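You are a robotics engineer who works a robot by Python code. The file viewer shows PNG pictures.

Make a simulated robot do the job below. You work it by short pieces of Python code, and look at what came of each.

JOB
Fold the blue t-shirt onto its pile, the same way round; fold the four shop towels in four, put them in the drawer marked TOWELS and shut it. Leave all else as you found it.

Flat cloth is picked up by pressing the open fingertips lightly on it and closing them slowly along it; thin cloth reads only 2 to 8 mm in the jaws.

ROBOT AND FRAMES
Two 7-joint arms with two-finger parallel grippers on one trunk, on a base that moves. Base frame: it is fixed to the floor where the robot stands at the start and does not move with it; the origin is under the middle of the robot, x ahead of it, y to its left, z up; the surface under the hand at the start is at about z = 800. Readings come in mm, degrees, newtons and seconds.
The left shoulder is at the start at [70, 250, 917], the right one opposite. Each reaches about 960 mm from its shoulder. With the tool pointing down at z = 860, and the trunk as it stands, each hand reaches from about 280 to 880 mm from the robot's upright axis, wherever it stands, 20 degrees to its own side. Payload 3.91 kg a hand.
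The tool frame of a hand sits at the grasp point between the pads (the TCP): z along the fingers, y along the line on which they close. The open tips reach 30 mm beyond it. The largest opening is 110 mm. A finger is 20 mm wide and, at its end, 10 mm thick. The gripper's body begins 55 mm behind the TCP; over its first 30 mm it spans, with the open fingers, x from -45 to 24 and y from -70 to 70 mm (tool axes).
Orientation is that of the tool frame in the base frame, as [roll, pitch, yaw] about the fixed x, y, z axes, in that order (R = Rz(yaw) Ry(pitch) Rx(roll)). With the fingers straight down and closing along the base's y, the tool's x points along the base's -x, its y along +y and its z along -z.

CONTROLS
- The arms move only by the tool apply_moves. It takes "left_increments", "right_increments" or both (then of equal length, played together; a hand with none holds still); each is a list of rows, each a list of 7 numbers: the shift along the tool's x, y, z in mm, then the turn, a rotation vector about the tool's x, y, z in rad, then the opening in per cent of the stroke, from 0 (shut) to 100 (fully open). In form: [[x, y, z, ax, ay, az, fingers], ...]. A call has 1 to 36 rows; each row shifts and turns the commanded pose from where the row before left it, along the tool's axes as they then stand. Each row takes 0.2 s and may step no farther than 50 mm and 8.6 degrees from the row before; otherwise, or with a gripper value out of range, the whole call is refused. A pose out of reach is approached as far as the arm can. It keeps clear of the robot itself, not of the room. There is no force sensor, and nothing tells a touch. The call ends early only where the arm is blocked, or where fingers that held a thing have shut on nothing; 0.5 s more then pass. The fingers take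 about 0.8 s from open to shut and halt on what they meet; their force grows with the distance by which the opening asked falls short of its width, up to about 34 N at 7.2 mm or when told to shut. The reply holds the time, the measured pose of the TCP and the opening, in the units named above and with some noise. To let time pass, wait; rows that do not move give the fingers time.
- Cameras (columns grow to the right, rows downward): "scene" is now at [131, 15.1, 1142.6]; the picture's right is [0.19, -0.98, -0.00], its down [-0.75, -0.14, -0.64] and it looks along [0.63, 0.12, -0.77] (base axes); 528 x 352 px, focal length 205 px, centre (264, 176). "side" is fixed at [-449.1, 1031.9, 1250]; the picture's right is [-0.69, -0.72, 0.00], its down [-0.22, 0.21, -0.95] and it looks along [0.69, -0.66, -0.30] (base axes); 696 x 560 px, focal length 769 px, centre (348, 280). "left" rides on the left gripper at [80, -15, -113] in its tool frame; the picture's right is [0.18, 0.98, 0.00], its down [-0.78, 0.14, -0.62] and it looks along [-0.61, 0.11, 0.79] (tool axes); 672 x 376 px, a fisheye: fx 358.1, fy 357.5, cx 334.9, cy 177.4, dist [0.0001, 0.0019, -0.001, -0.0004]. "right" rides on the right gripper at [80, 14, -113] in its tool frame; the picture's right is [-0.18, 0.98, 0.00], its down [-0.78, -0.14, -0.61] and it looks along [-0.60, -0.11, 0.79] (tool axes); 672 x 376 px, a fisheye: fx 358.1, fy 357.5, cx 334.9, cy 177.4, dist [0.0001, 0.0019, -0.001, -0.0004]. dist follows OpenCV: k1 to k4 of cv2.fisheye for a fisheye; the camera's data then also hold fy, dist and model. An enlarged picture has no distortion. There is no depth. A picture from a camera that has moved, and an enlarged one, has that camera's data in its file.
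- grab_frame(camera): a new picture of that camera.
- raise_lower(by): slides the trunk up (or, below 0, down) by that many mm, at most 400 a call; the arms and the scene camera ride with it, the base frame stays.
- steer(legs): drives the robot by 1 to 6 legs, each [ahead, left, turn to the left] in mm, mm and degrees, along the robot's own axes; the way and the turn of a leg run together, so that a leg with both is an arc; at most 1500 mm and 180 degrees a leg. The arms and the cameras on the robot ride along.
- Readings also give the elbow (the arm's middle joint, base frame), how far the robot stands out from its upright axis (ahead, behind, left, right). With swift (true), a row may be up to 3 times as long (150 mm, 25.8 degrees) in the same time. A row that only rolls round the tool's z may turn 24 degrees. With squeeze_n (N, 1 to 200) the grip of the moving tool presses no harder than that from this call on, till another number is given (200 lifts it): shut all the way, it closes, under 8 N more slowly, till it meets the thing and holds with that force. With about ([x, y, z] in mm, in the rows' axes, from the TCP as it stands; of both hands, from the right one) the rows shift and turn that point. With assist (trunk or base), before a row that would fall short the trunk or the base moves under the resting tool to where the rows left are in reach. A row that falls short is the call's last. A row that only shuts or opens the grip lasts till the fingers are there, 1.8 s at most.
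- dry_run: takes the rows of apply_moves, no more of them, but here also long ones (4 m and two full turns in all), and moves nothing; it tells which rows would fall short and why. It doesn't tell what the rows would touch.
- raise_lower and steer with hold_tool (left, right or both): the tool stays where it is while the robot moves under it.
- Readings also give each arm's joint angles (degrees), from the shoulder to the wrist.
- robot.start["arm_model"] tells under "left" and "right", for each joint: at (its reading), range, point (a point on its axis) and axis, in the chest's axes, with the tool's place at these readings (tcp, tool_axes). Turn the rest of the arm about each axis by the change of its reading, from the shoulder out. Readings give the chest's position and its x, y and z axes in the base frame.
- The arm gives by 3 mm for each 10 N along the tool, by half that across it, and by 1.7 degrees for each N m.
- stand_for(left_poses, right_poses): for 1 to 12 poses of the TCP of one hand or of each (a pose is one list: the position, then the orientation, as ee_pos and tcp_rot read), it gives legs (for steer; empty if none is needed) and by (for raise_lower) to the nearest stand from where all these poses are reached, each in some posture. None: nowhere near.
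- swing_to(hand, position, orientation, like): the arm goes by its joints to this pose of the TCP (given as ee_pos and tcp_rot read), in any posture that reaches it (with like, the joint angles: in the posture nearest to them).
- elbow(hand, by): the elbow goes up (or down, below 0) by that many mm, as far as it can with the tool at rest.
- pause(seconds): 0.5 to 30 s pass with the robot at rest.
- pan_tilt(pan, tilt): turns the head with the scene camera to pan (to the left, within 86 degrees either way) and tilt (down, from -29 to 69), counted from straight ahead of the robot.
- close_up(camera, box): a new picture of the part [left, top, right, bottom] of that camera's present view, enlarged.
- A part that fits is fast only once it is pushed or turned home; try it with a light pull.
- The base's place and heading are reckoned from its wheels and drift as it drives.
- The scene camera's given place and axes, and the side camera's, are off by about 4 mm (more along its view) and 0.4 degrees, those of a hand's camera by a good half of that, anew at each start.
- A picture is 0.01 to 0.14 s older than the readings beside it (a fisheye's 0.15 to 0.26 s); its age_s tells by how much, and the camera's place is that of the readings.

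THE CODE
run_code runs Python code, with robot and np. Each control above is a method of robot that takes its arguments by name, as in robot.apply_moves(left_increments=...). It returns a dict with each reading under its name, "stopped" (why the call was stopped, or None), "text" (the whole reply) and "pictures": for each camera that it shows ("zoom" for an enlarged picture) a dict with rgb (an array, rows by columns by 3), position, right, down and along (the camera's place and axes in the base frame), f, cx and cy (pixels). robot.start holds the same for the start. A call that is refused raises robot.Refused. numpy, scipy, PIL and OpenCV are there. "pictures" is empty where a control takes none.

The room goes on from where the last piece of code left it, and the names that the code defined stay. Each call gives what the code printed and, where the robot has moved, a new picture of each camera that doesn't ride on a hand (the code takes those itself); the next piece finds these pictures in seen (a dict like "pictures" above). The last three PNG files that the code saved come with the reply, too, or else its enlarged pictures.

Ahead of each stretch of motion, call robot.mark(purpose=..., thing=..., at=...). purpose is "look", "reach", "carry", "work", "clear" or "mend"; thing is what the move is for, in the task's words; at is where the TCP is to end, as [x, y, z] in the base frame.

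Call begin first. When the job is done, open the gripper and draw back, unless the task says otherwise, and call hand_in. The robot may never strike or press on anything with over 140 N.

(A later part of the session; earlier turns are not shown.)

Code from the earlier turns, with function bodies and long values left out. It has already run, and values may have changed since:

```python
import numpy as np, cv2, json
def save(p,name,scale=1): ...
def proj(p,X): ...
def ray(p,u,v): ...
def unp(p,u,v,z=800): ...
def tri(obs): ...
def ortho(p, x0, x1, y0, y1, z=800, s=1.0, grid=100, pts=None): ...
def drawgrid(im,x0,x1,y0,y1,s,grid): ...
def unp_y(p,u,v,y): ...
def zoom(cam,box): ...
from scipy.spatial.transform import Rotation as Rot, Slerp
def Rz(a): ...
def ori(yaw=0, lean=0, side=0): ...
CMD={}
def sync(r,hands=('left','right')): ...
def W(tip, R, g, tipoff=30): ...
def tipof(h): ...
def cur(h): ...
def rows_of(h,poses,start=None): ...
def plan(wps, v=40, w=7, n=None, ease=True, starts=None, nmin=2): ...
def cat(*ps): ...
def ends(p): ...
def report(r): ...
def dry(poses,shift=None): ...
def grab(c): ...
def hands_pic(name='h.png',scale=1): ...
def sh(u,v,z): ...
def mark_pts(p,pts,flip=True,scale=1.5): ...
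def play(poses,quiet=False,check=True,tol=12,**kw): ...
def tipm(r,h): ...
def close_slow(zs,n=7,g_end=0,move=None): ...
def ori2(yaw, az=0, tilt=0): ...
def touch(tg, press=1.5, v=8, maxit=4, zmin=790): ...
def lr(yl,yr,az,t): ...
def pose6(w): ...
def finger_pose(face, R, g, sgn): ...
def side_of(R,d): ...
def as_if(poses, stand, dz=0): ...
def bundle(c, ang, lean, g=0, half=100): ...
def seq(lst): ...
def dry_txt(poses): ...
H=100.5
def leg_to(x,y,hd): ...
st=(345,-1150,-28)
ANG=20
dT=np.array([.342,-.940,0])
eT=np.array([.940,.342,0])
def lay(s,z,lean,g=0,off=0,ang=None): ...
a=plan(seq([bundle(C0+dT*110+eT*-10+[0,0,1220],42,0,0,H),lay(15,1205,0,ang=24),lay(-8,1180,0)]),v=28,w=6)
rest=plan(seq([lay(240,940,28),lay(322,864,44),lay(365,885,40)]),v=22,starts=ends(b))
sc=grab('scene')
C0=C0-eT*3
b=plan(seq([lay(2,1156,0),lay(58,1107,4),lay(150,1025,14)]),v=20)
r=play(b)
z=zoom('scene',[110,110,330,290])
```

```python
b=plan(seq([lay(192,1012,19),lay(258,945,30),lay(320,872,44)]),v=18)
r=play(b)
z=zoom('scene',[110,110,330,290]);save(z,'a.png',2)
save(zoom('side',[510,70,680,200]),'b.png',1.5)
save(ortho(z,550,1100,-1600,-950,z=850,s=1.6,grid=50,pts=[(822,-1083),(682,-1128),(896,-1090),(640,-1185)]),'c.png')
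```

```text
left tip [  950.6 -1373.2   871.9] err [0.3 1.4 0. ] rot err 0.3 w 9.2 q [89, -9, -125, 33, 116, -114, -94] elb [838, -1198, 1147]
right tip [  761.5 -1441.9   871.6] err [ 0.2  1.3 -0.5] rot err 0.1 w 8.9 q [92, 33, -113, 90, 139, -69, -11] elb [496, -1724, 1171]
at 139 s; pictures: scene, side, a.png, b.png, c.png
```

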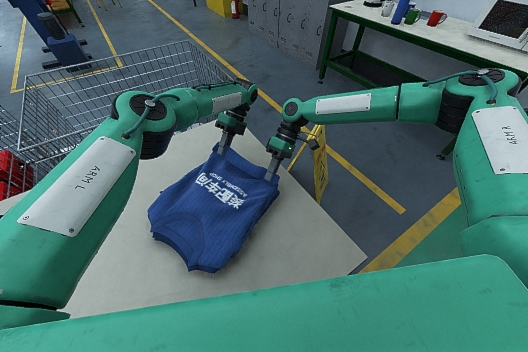

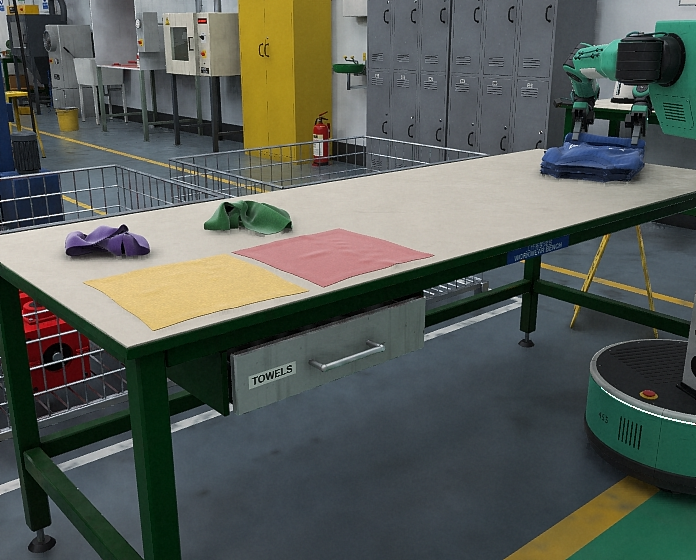

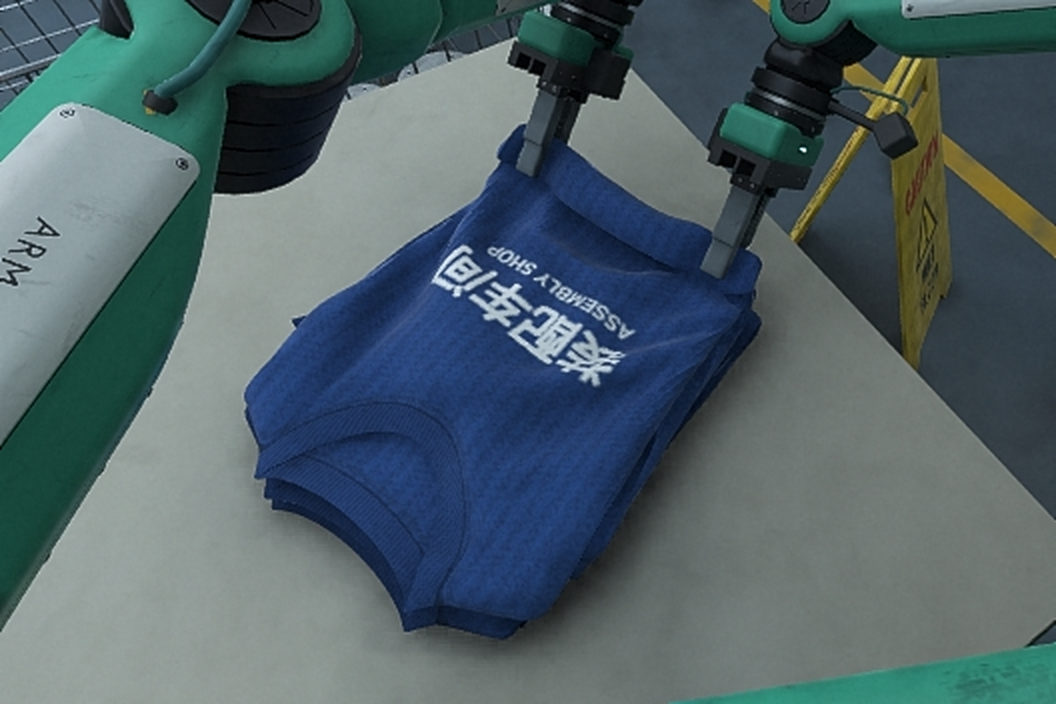

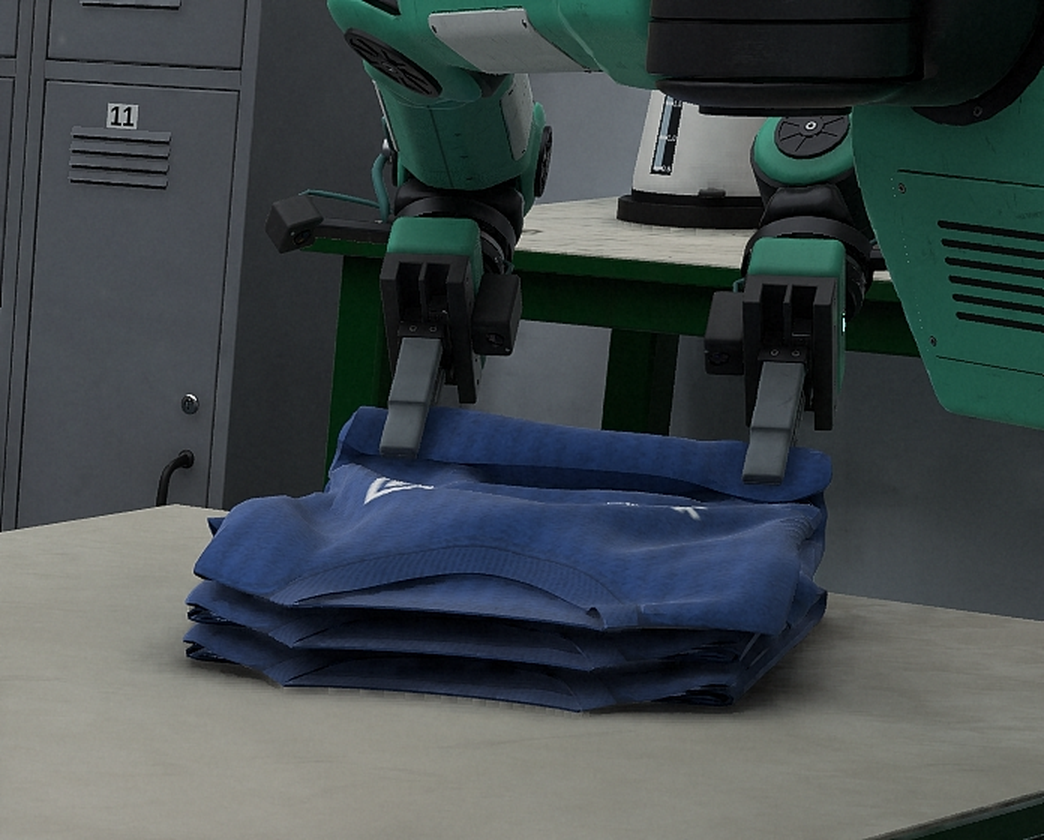

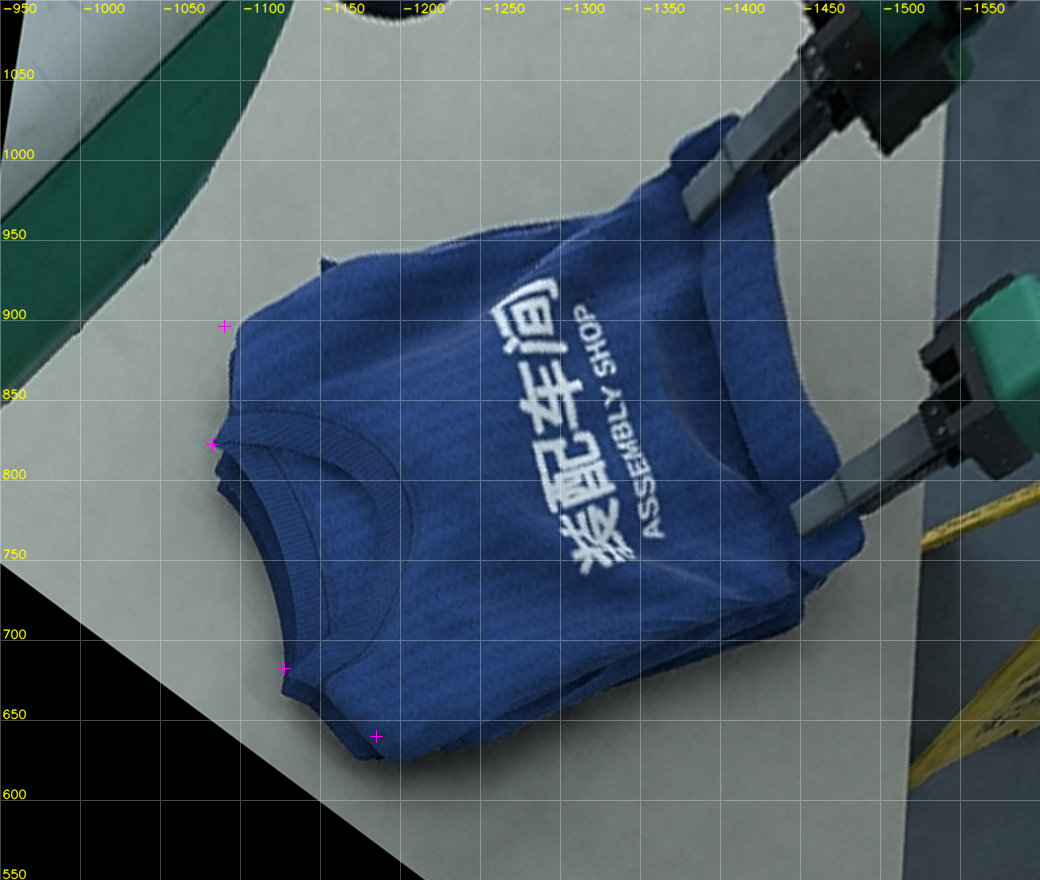

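```python
a=plan(seq([lay(319,868,44,36)]),n=4,ease=False)
b=plan(seq([lay(345,895,38,42),lay(350,940,25,50)]),v=18,starts=ends(a))
robot.mark(purpose='clear',thing='blue t-shirt, on its pile',at=b['left'][-1][0].tolist())
r=play(cat(a,b))
z=zoom('scene',[110,110,330,290]);save(z,'a.png',2)
save(zoom('side',[510,70,680,200]),'b.png',1.5)
L,R=hands_pic('c.png',1.5)
```

```text
left tip [  960.  -1400.9   940.8] err [-0.3  1.8  0.8] rot err 0.3 w 49.4 q [100, 1, -118, 52, 118, -100, -86] elb [871, -1143, 1229]
right tip [  771.7 -1470.6   940.5] err [0.  0.9 0.5] rot err 0.3 w 50.2 q [106, 33, -116, 98, 128, -69, 2] elb [486, -1718, 1255]
at 142 s; pictures: scene, side, a.png, b.png, c.png
```

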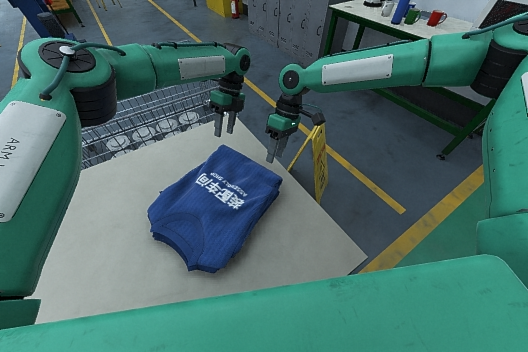

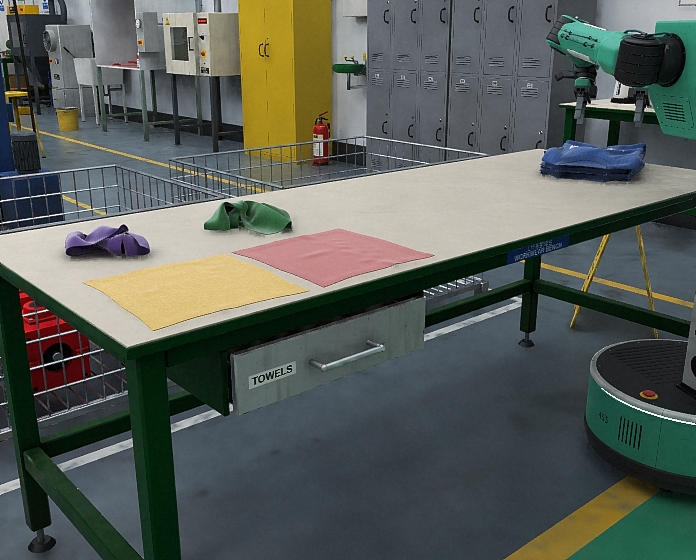

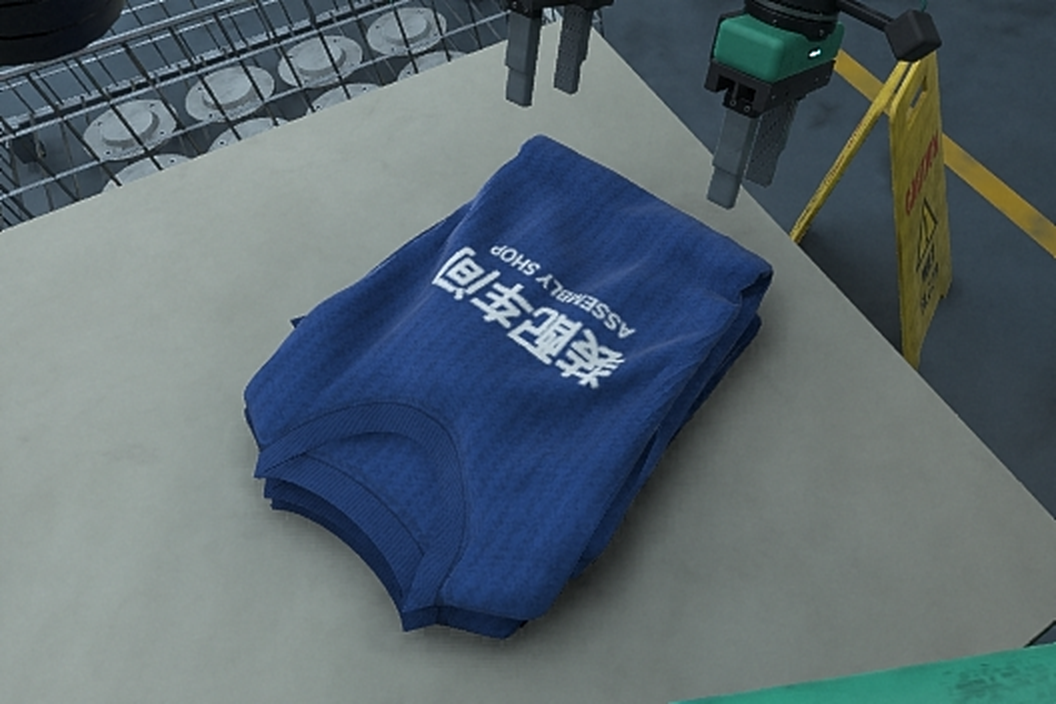

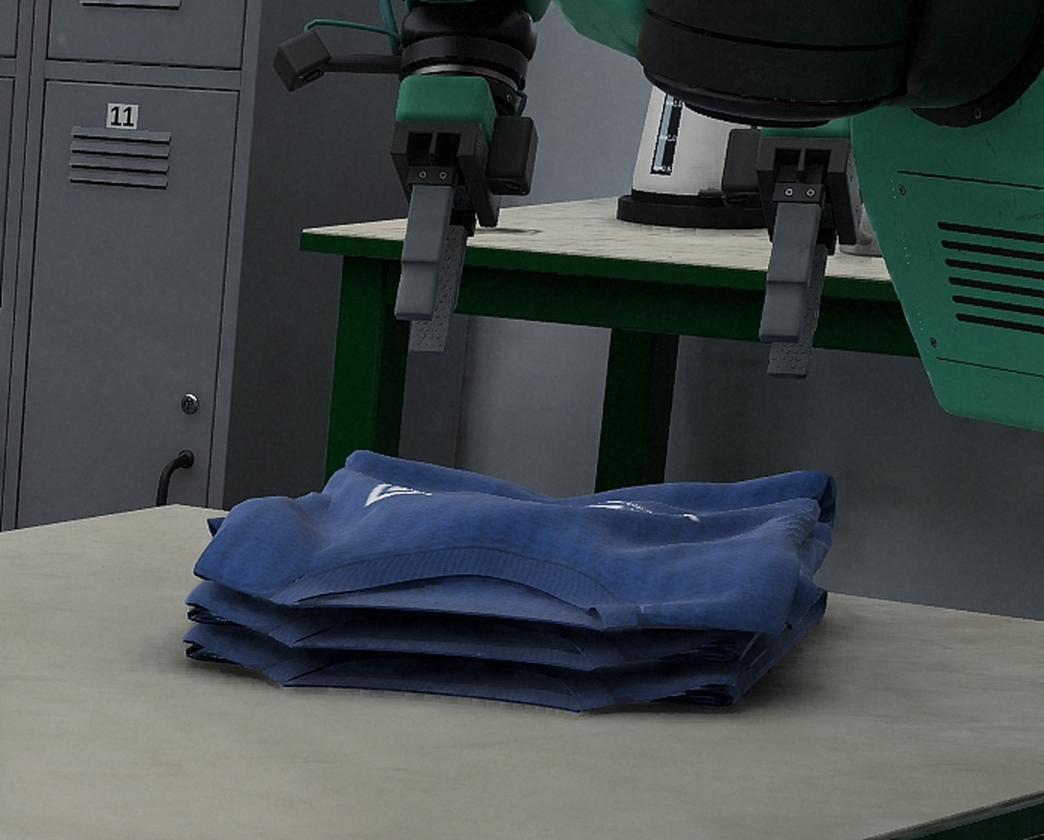

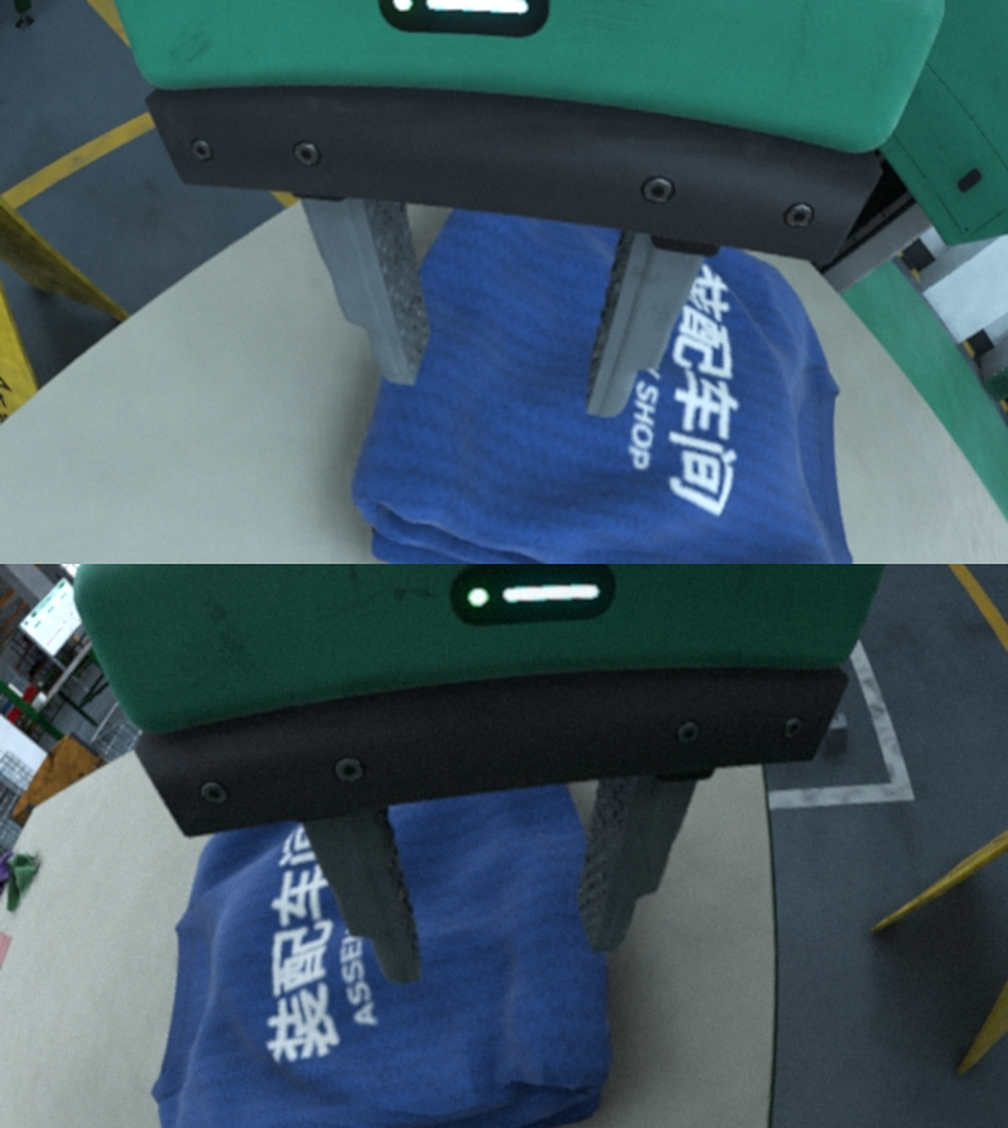

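```python
zs=zoom('side',[510,70,680,200]);Lc,Rc=L,R
print('far fold corner',tri([(z,535/2,137/2),(Lc,672-355/1.5,376-492/1.5)]))
print('near fold corner',tri([(z,772/2,268/2),(Rc,672-607/1.5,376-(1083-564)/1.5)]))
print('text',tri([(z,436/2,283/2),(Lc,672-717/1.5,376-513/1.5)]),tri([(z,612/2,377/2),(Rc,672-273/1.5,376-(1052-564)/1.5)]))
save(ortho(z,550,1100,-1600,-950,z=862,s=1.6,grid=50,pts=[(822,-1083),(682,-1128),(896,-1090),(640,-1185),(748,-1472),(990,-1385)]),'c.png')
save(zoom('side',[40,180,440,350]),'a.png',1.7)
save(zoom('side',[50,200,170,280]),'b.png',1.5)
```

```text
far fold corner (array([  997.13135883, -1410.68246696,   856.76824693]), [2.784581146978492, 2.7845811469783057])
near fold corner (array([  739.73453973, -1484.00559985,   864.7428774 ]), [0.062099613088511536, 0.06209961308854048])
text (array([  893.96095519, -1254.15507819,   863.68672248]), [4.1544267818639815, 4.154426781864182]) (array([  728.28636511, -1318.40816246,   885.73503954]), [5.717490480310402, 5.717490480310413])
at 142 s; pictures: c.png, a.png, b.png
```

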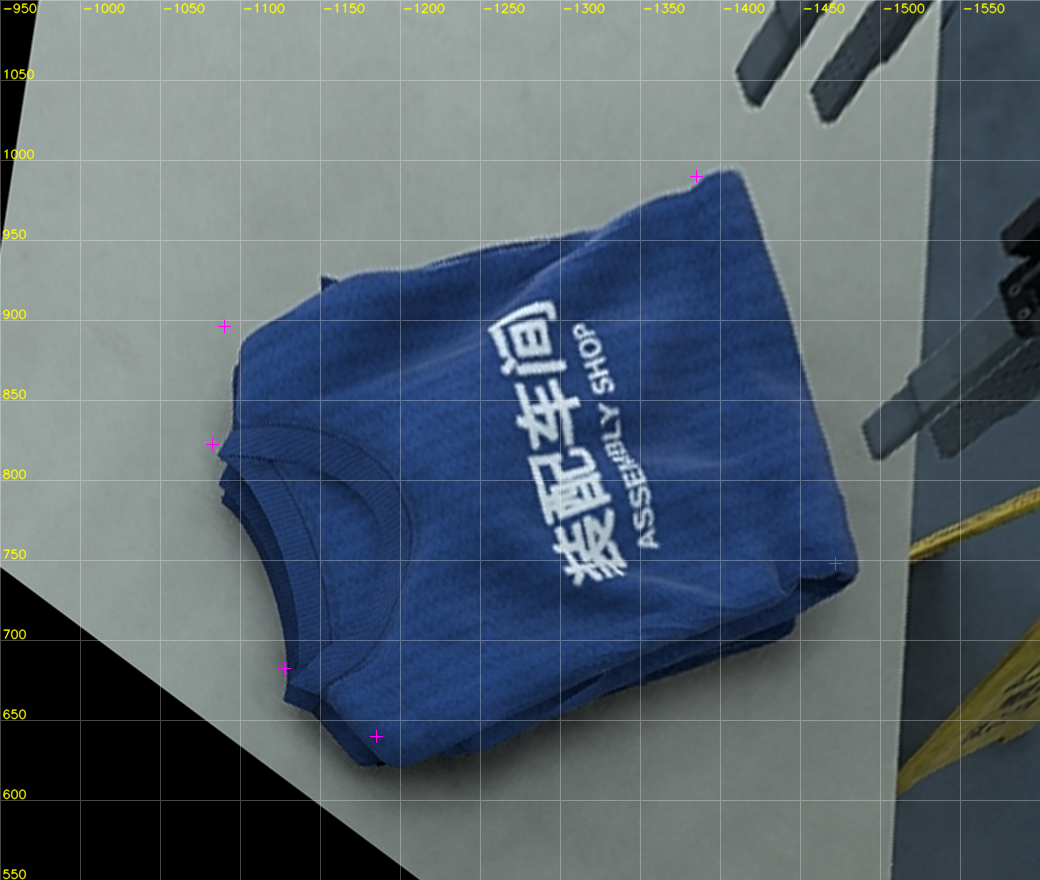

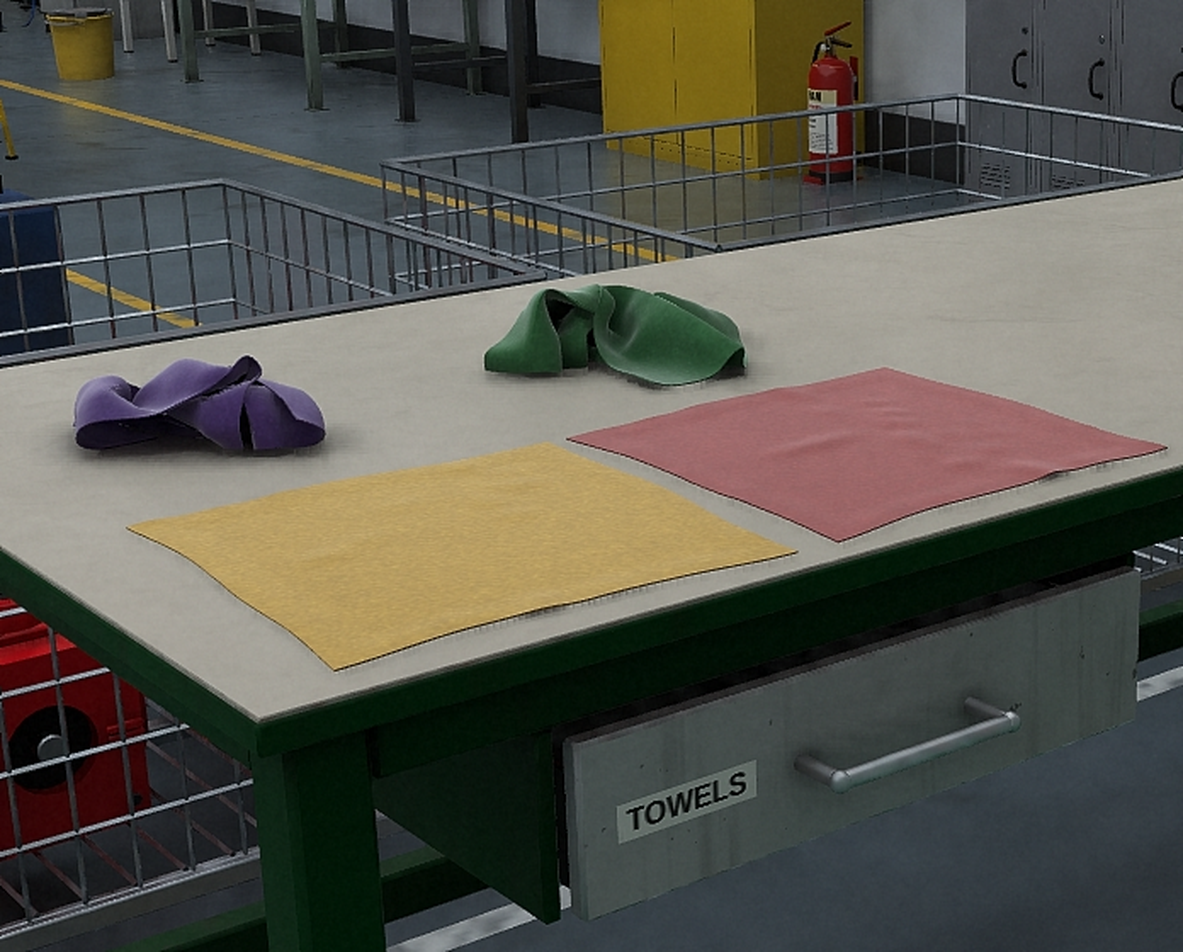

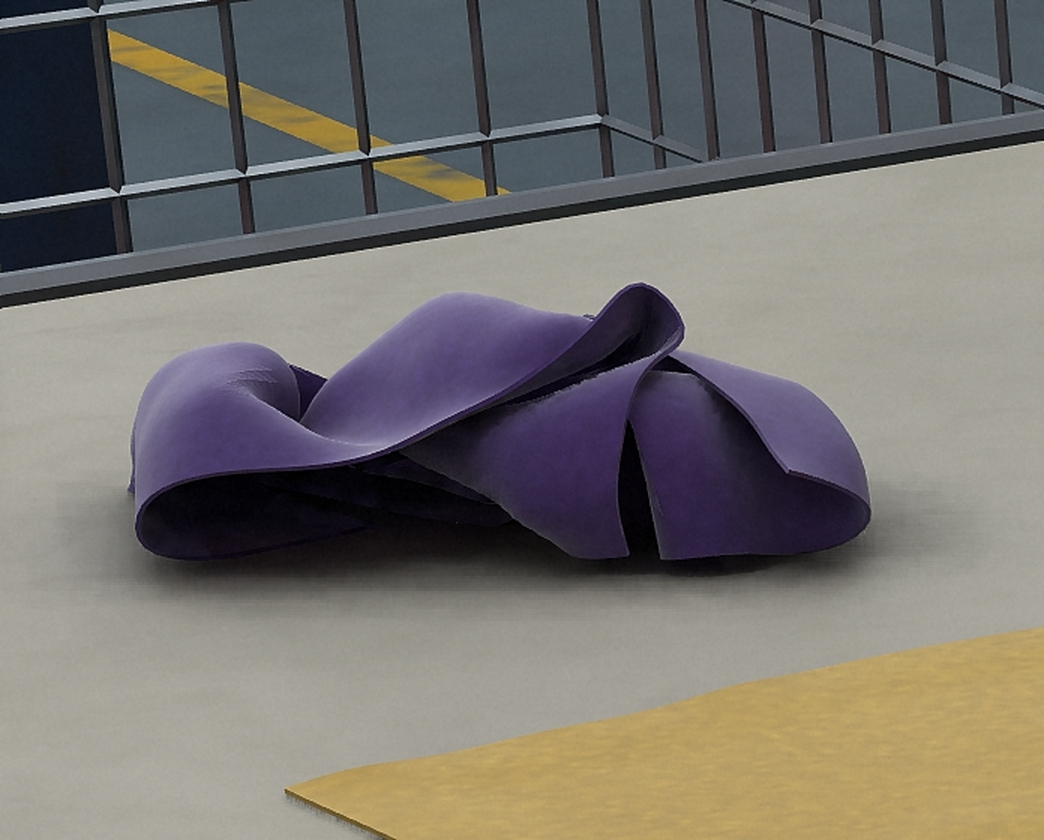

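```python
st2=(320,150,-3)
robot.mark(purpose='reach',thing='red shop towel',at=[690,135,1010])
tgt={'left':[W([720,230,980],ori2(-93),40)],'right':[W([700,-190,980],ori2(87),40)]}
pp=as_if(tgt,st2)
r=play(plan({h:[(CMD[h]['p']*.6+pp[h][0][0]*.4+[0,0,20],Slerp([0,1],Rot.concatenate([CMD[h]['R'],pp[h][0][1]]))(.4),46),pp[h][0]] for h in pp},v=45,w=8))
print(leg_to(*st2))
r=robot.steer(legs=[leg_to(*st2)]);sync(r);report(r);print(r['robot x, y, heading'])
r=robot.pan_tilt(pan=0,tilt=56)
sc=grab('scene');save(sc,'a.png',2)
save(ortho(sc,480,1330,-300,600,z=802,s=1.3,grid=50),'b.png')
```

```text
left tip [  746.1 -1229.6   979.8] err [-0.5  2.2 -0.2] rot err 0.4 w 40.5 q [126, 30, -121, 131, 108, -62, -2] elb [877, -923, 1368]
right tip [  545.  -1599.4   980. ] err [0.4 1.1 0. ] rot err 0.1 w 40.2 q [125, 72, -122, 135, 98, -84, -30] elb [216, -1767, 1239]
[-386.5114974509615, 1230.4631695676576, 26.0]
left tip [711.1 220.7 980. ] err [0. 0. 0.] rot err 0.0 w 40.5 q [126, 30, -121, 131, 108, -62, -2] elb [695, 554, 1369]
right tip [ 691.4 -199.9  980. ] err [0. 0. 0.] rot err 0.0 w 40.2 q [125, 72, -122, 135, 98, -84, -30] elb [468, -493, 1240]
[309.7, 139.9, -3.1]
at 152 s; pictures: scene, side, a.png, b.png
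```

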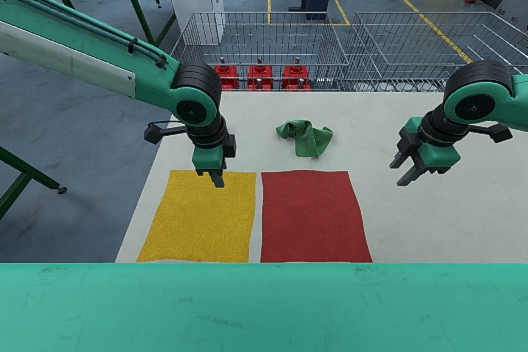

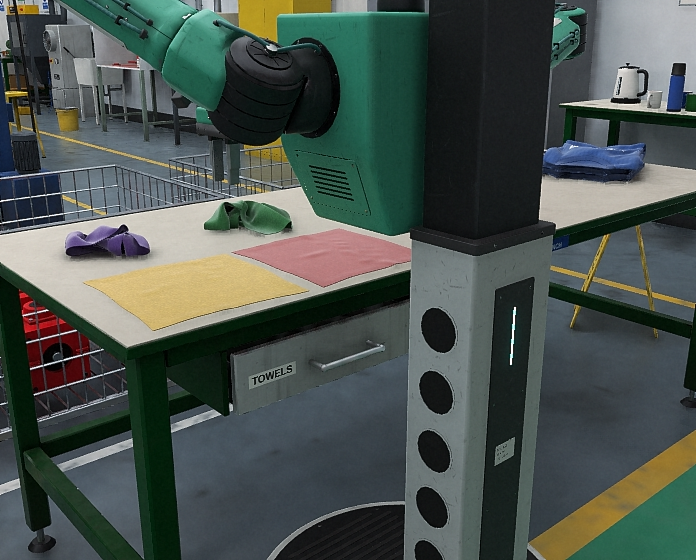

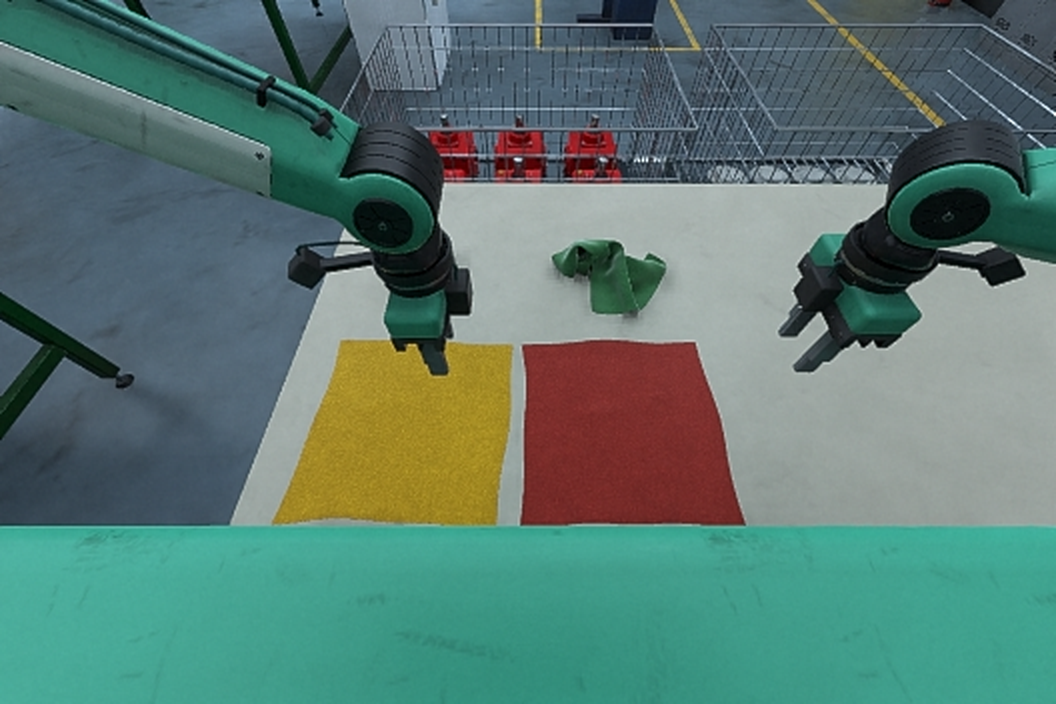

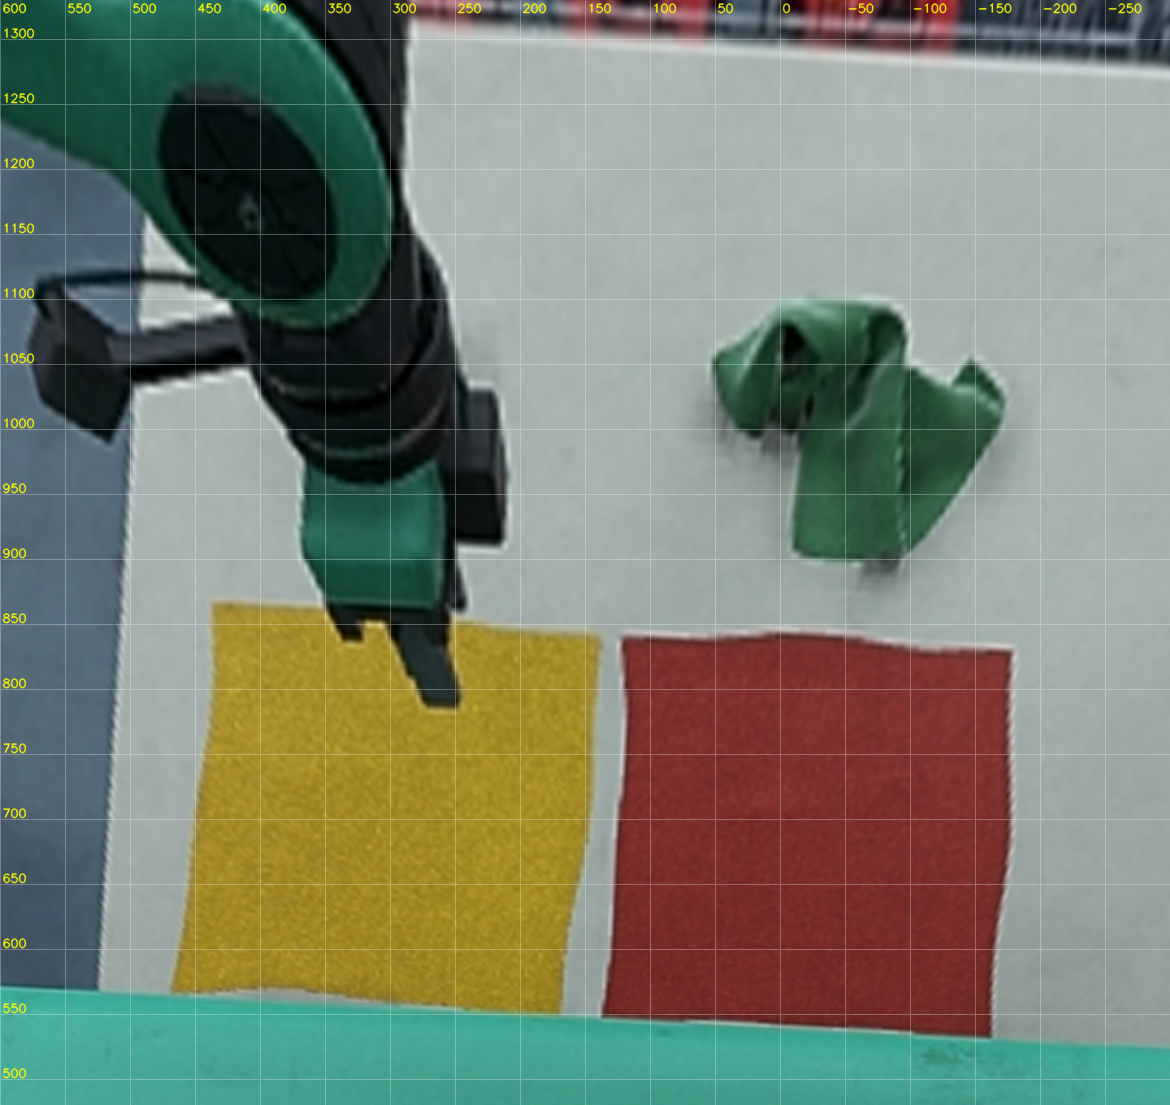

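```python
robot.mark(purpose='reach',thing='red shop towel, middle line',at=[689,103,832])
r=play(plan({'left':[W([695,130,890],ori2(-92),40),W([689,103,835],ori2(-92),40)],'right':[W([685,-162,890],ori2(88),40),W([682,-152,838],ori2(88),40)]},v=35))
L,R=hands_pic('a.png',1.5)
save(np.hstack([ortho(L,500,880,20,200,z=800.5,s=2.5,grid=20),ortho(R,500,880,-250,-70,z=804,s=2.5,grid=20)]),'b.png')
z=zoom('scene',[262,100,350,170]);save(z,'c.png',2)
```

```text
left tip [689.8 103.6 835.4] err [0.7 0.7 0.4] rot err 0.2 w 40.5 q [110, 4, -126, 120, 91, -51, 20] elb [773, 379, 1291]
right tip [ 681.4 -151.3  838.5] err [-0.7  0.8  0.5] rot err 0.2 w 40.2 q [100, 62, -123, 135, 76, -70, -17] elb [546, -470, 1192]
at 154 s; pictures: scene, side, a.png, b.png, c.png
```

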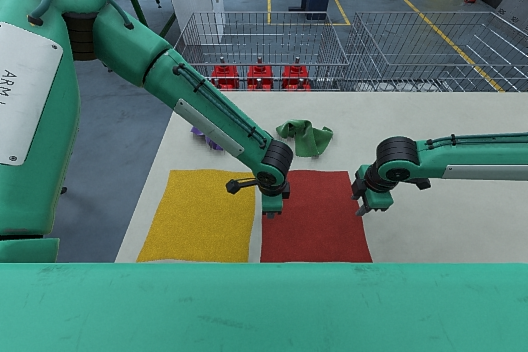

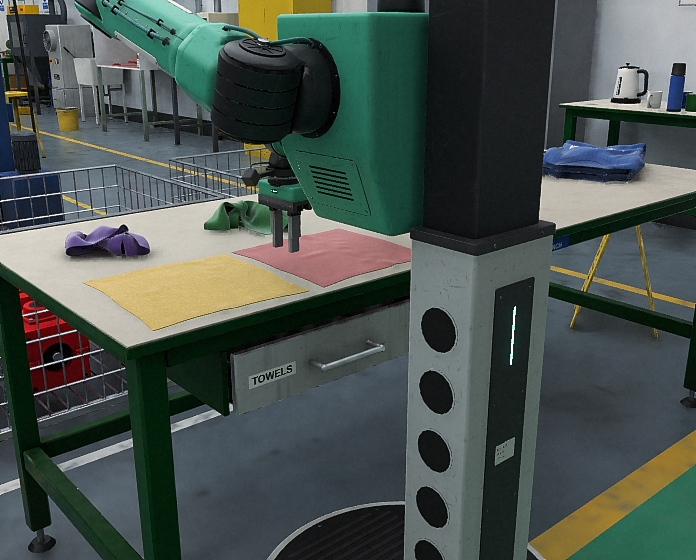

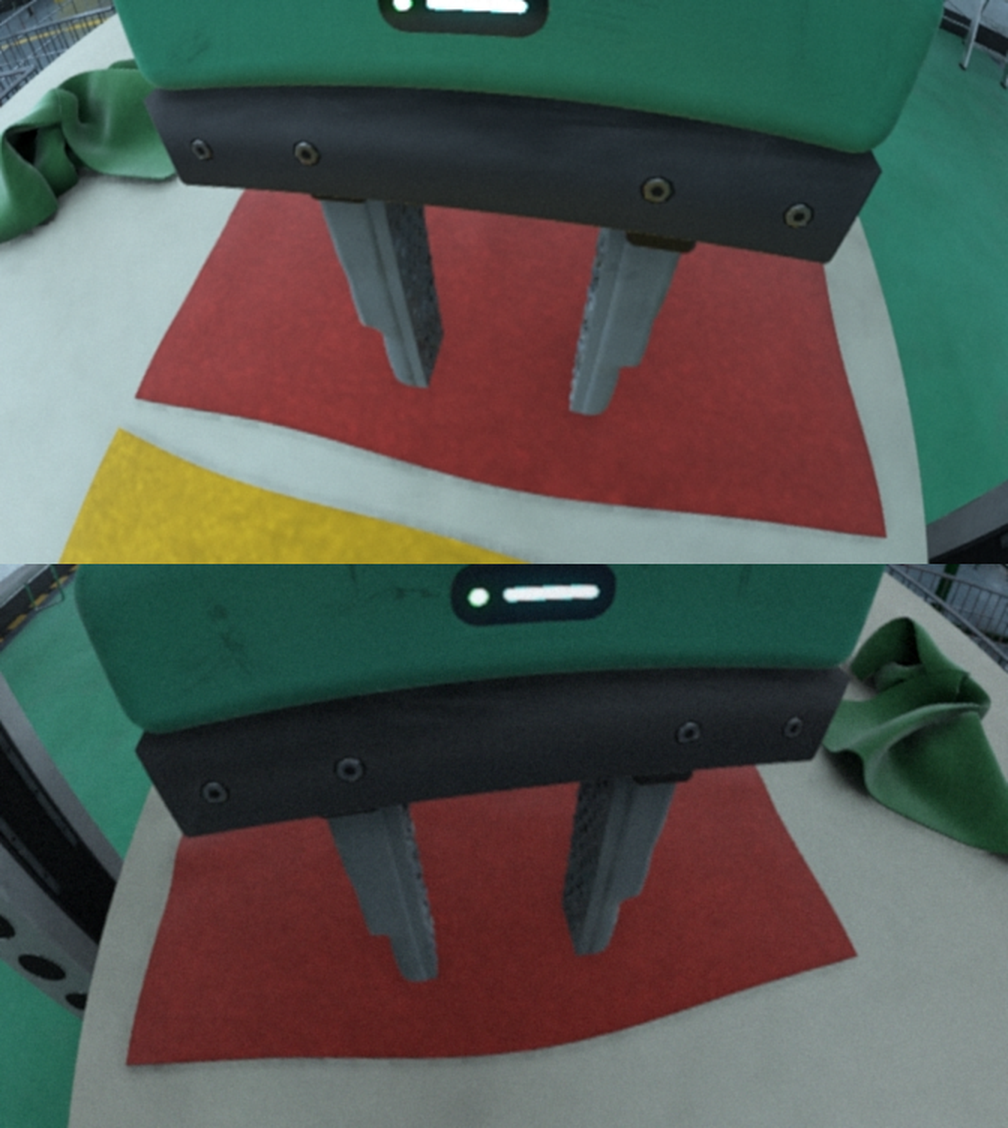

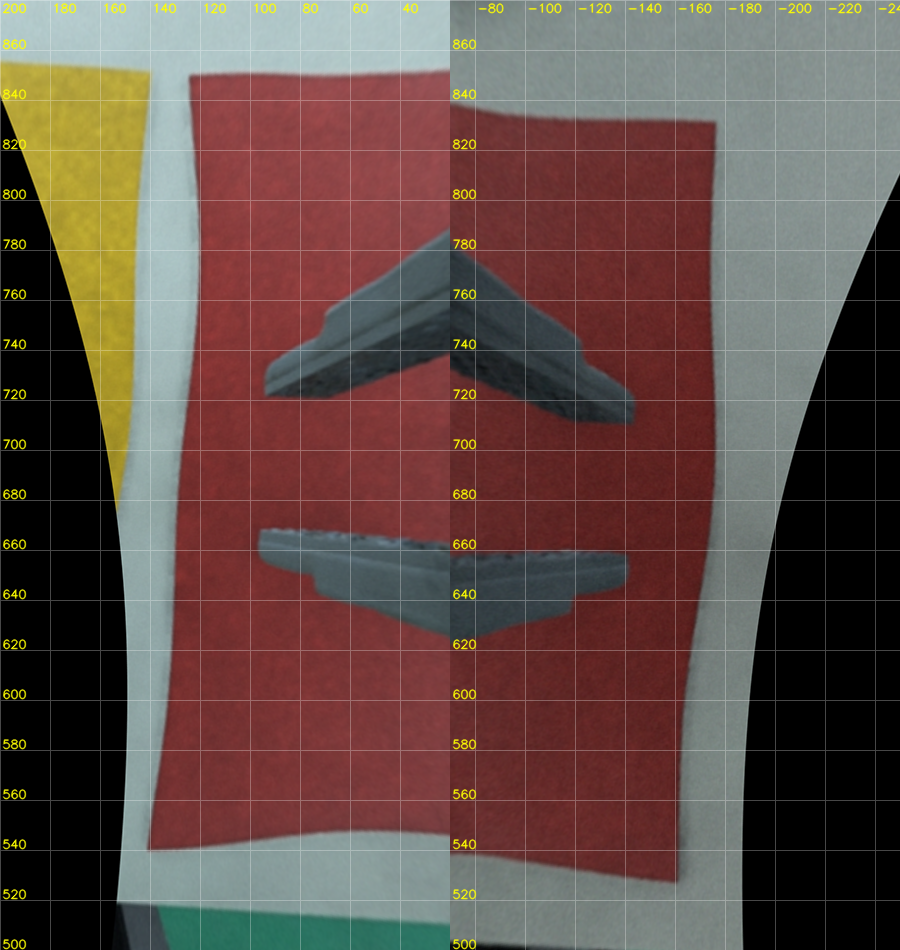

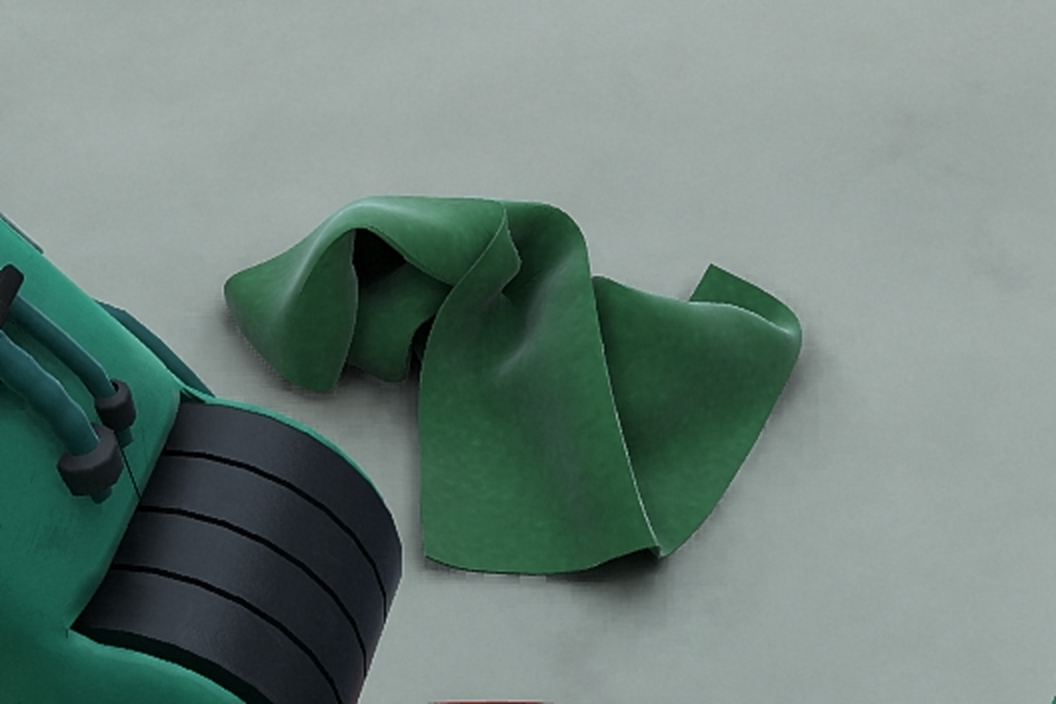

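```python
c=touch({'left':(693,103.5,801,ori2(-93),40),'right':(680.5,-151.5,804.5,ori2(87),40)},v=12)
print(c)
robot.mark(purpose='work',thing='red shop towel, pinch the middle line',at=[693,103,831])
r=play(close_slow({h:c[h]-1.8 for h in c},n=7))
L,R=hands_pic('a.png',1.5)
```

```text
left tip [694.5 104.  801.8] err [1.4 0.4 2.3] rot err 0.3 w 39.4 q [106, 3, -129, 117, 87, -50, 20] elb [780, 371, 1265]
right tip [ 680.4 -150.8  804.3] err [-0.2  0.7  1.3] rot err 0.2 w 40.2 q [96, 61, -124, 133, 71, -67, -14] elb [556, -466, 1176]
{'left': np.float64(801.8003655394191), 'right': np.float64(804.3000456926013)}
left tip [694.3 103.8 801.9] err [1.2 0.3 1.9] rot err 0.1 w 2.4 q [106, 3, -129, 118, 87, -49, 20] elb [780, 372, 1265]
right tip [ 680.3 -150.7  804.2] err [-0.4  0.8  1.7] rot err 0.4 w 2.4 q [96, 61, -124, 133, 70, -67, -15] elb [555, -466, 1175]
at 159 s; pictures: scene, side, a.png
```

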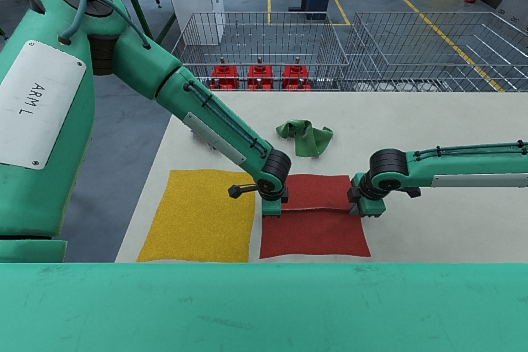

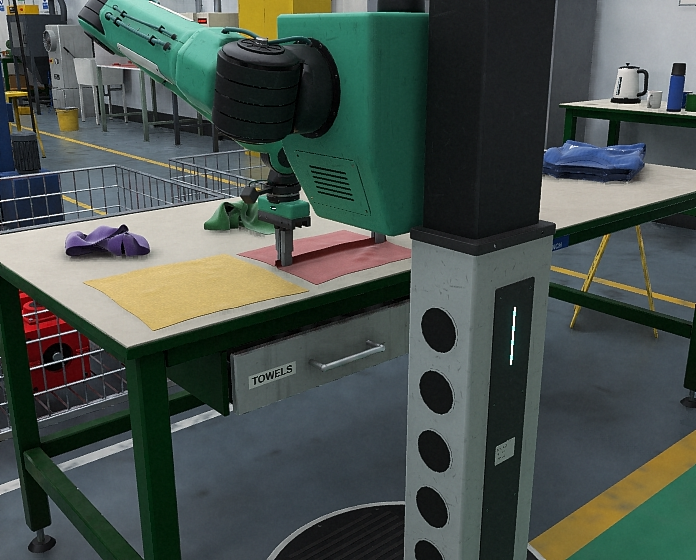

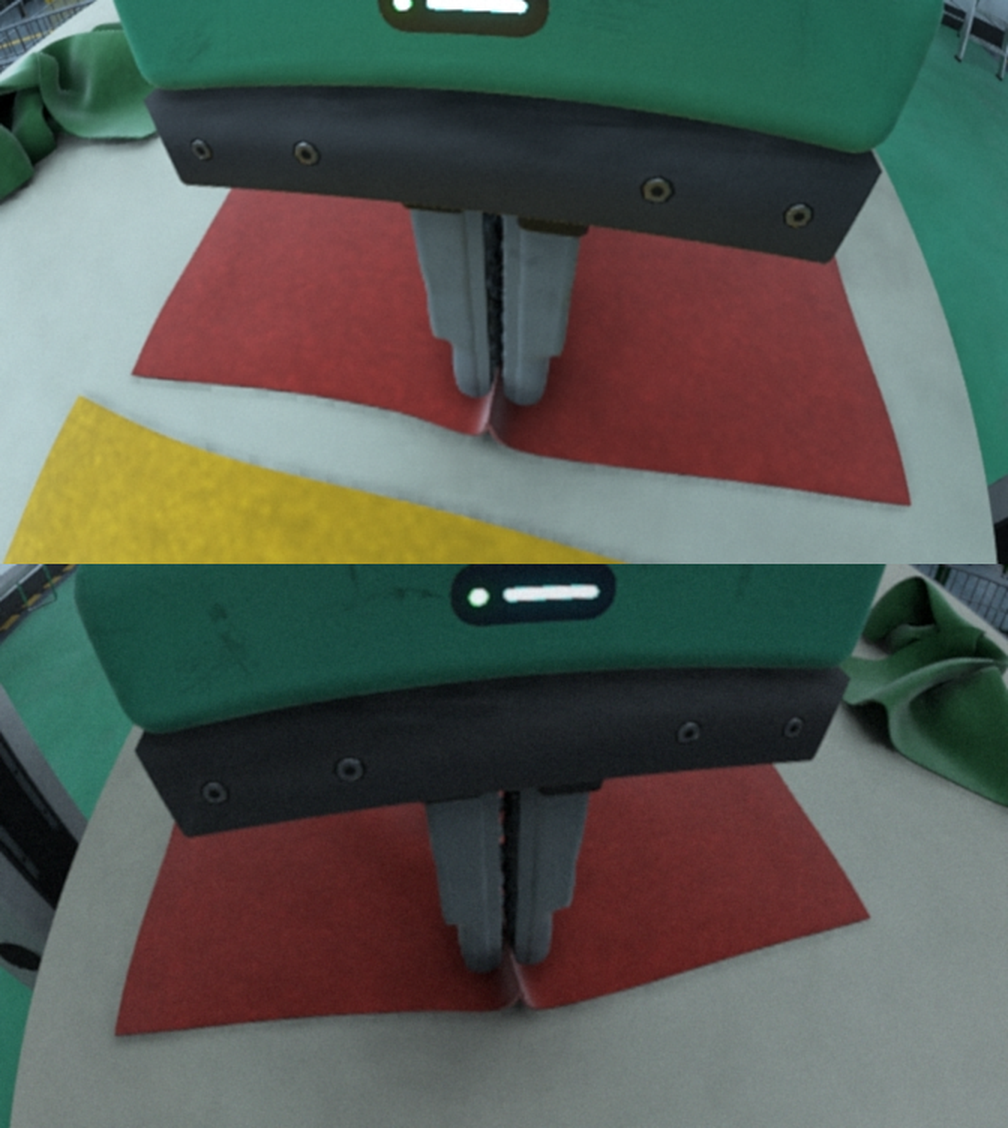

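```python
def pair(c,ang,lean,g=0,half=127.7):
    # ang: direction from the right hand to the left; wrists lean toward ang-90 (away from the robot at ang 90)
    return bundle(c,ang,lean,g,half)
robot.mark(purpose='work',thing='red shop towel, fold in half',at=[630,105,985])
r=play(plan(seq([pair([684,-24,860],87,4),pair([660,-23,930],87,11),pair([622,-21,955],87,17)]),v=28))
L,R=hands_pic('a.png',1.5)
save(zoom('side',[220,130,440,310]),'b.png',1.5)
```

```text
left tip [630.  107.8 955. ] err [1.3 1.4 0. ] rot err 0.3 w 2.4 q [114, 13, -112, 122, 121, -62, 4] elb [759, 438, 1319]
right tip [ 614.4 -146.6  954.5] err [-1.   2.1 -0.5] rot err 0.2 w 2.4 q [113, 65, -115, 139, 108, -86, -21] elb [520, -478, 1230]
at 163 s; pictures: scene, side, a.png, b.png
```

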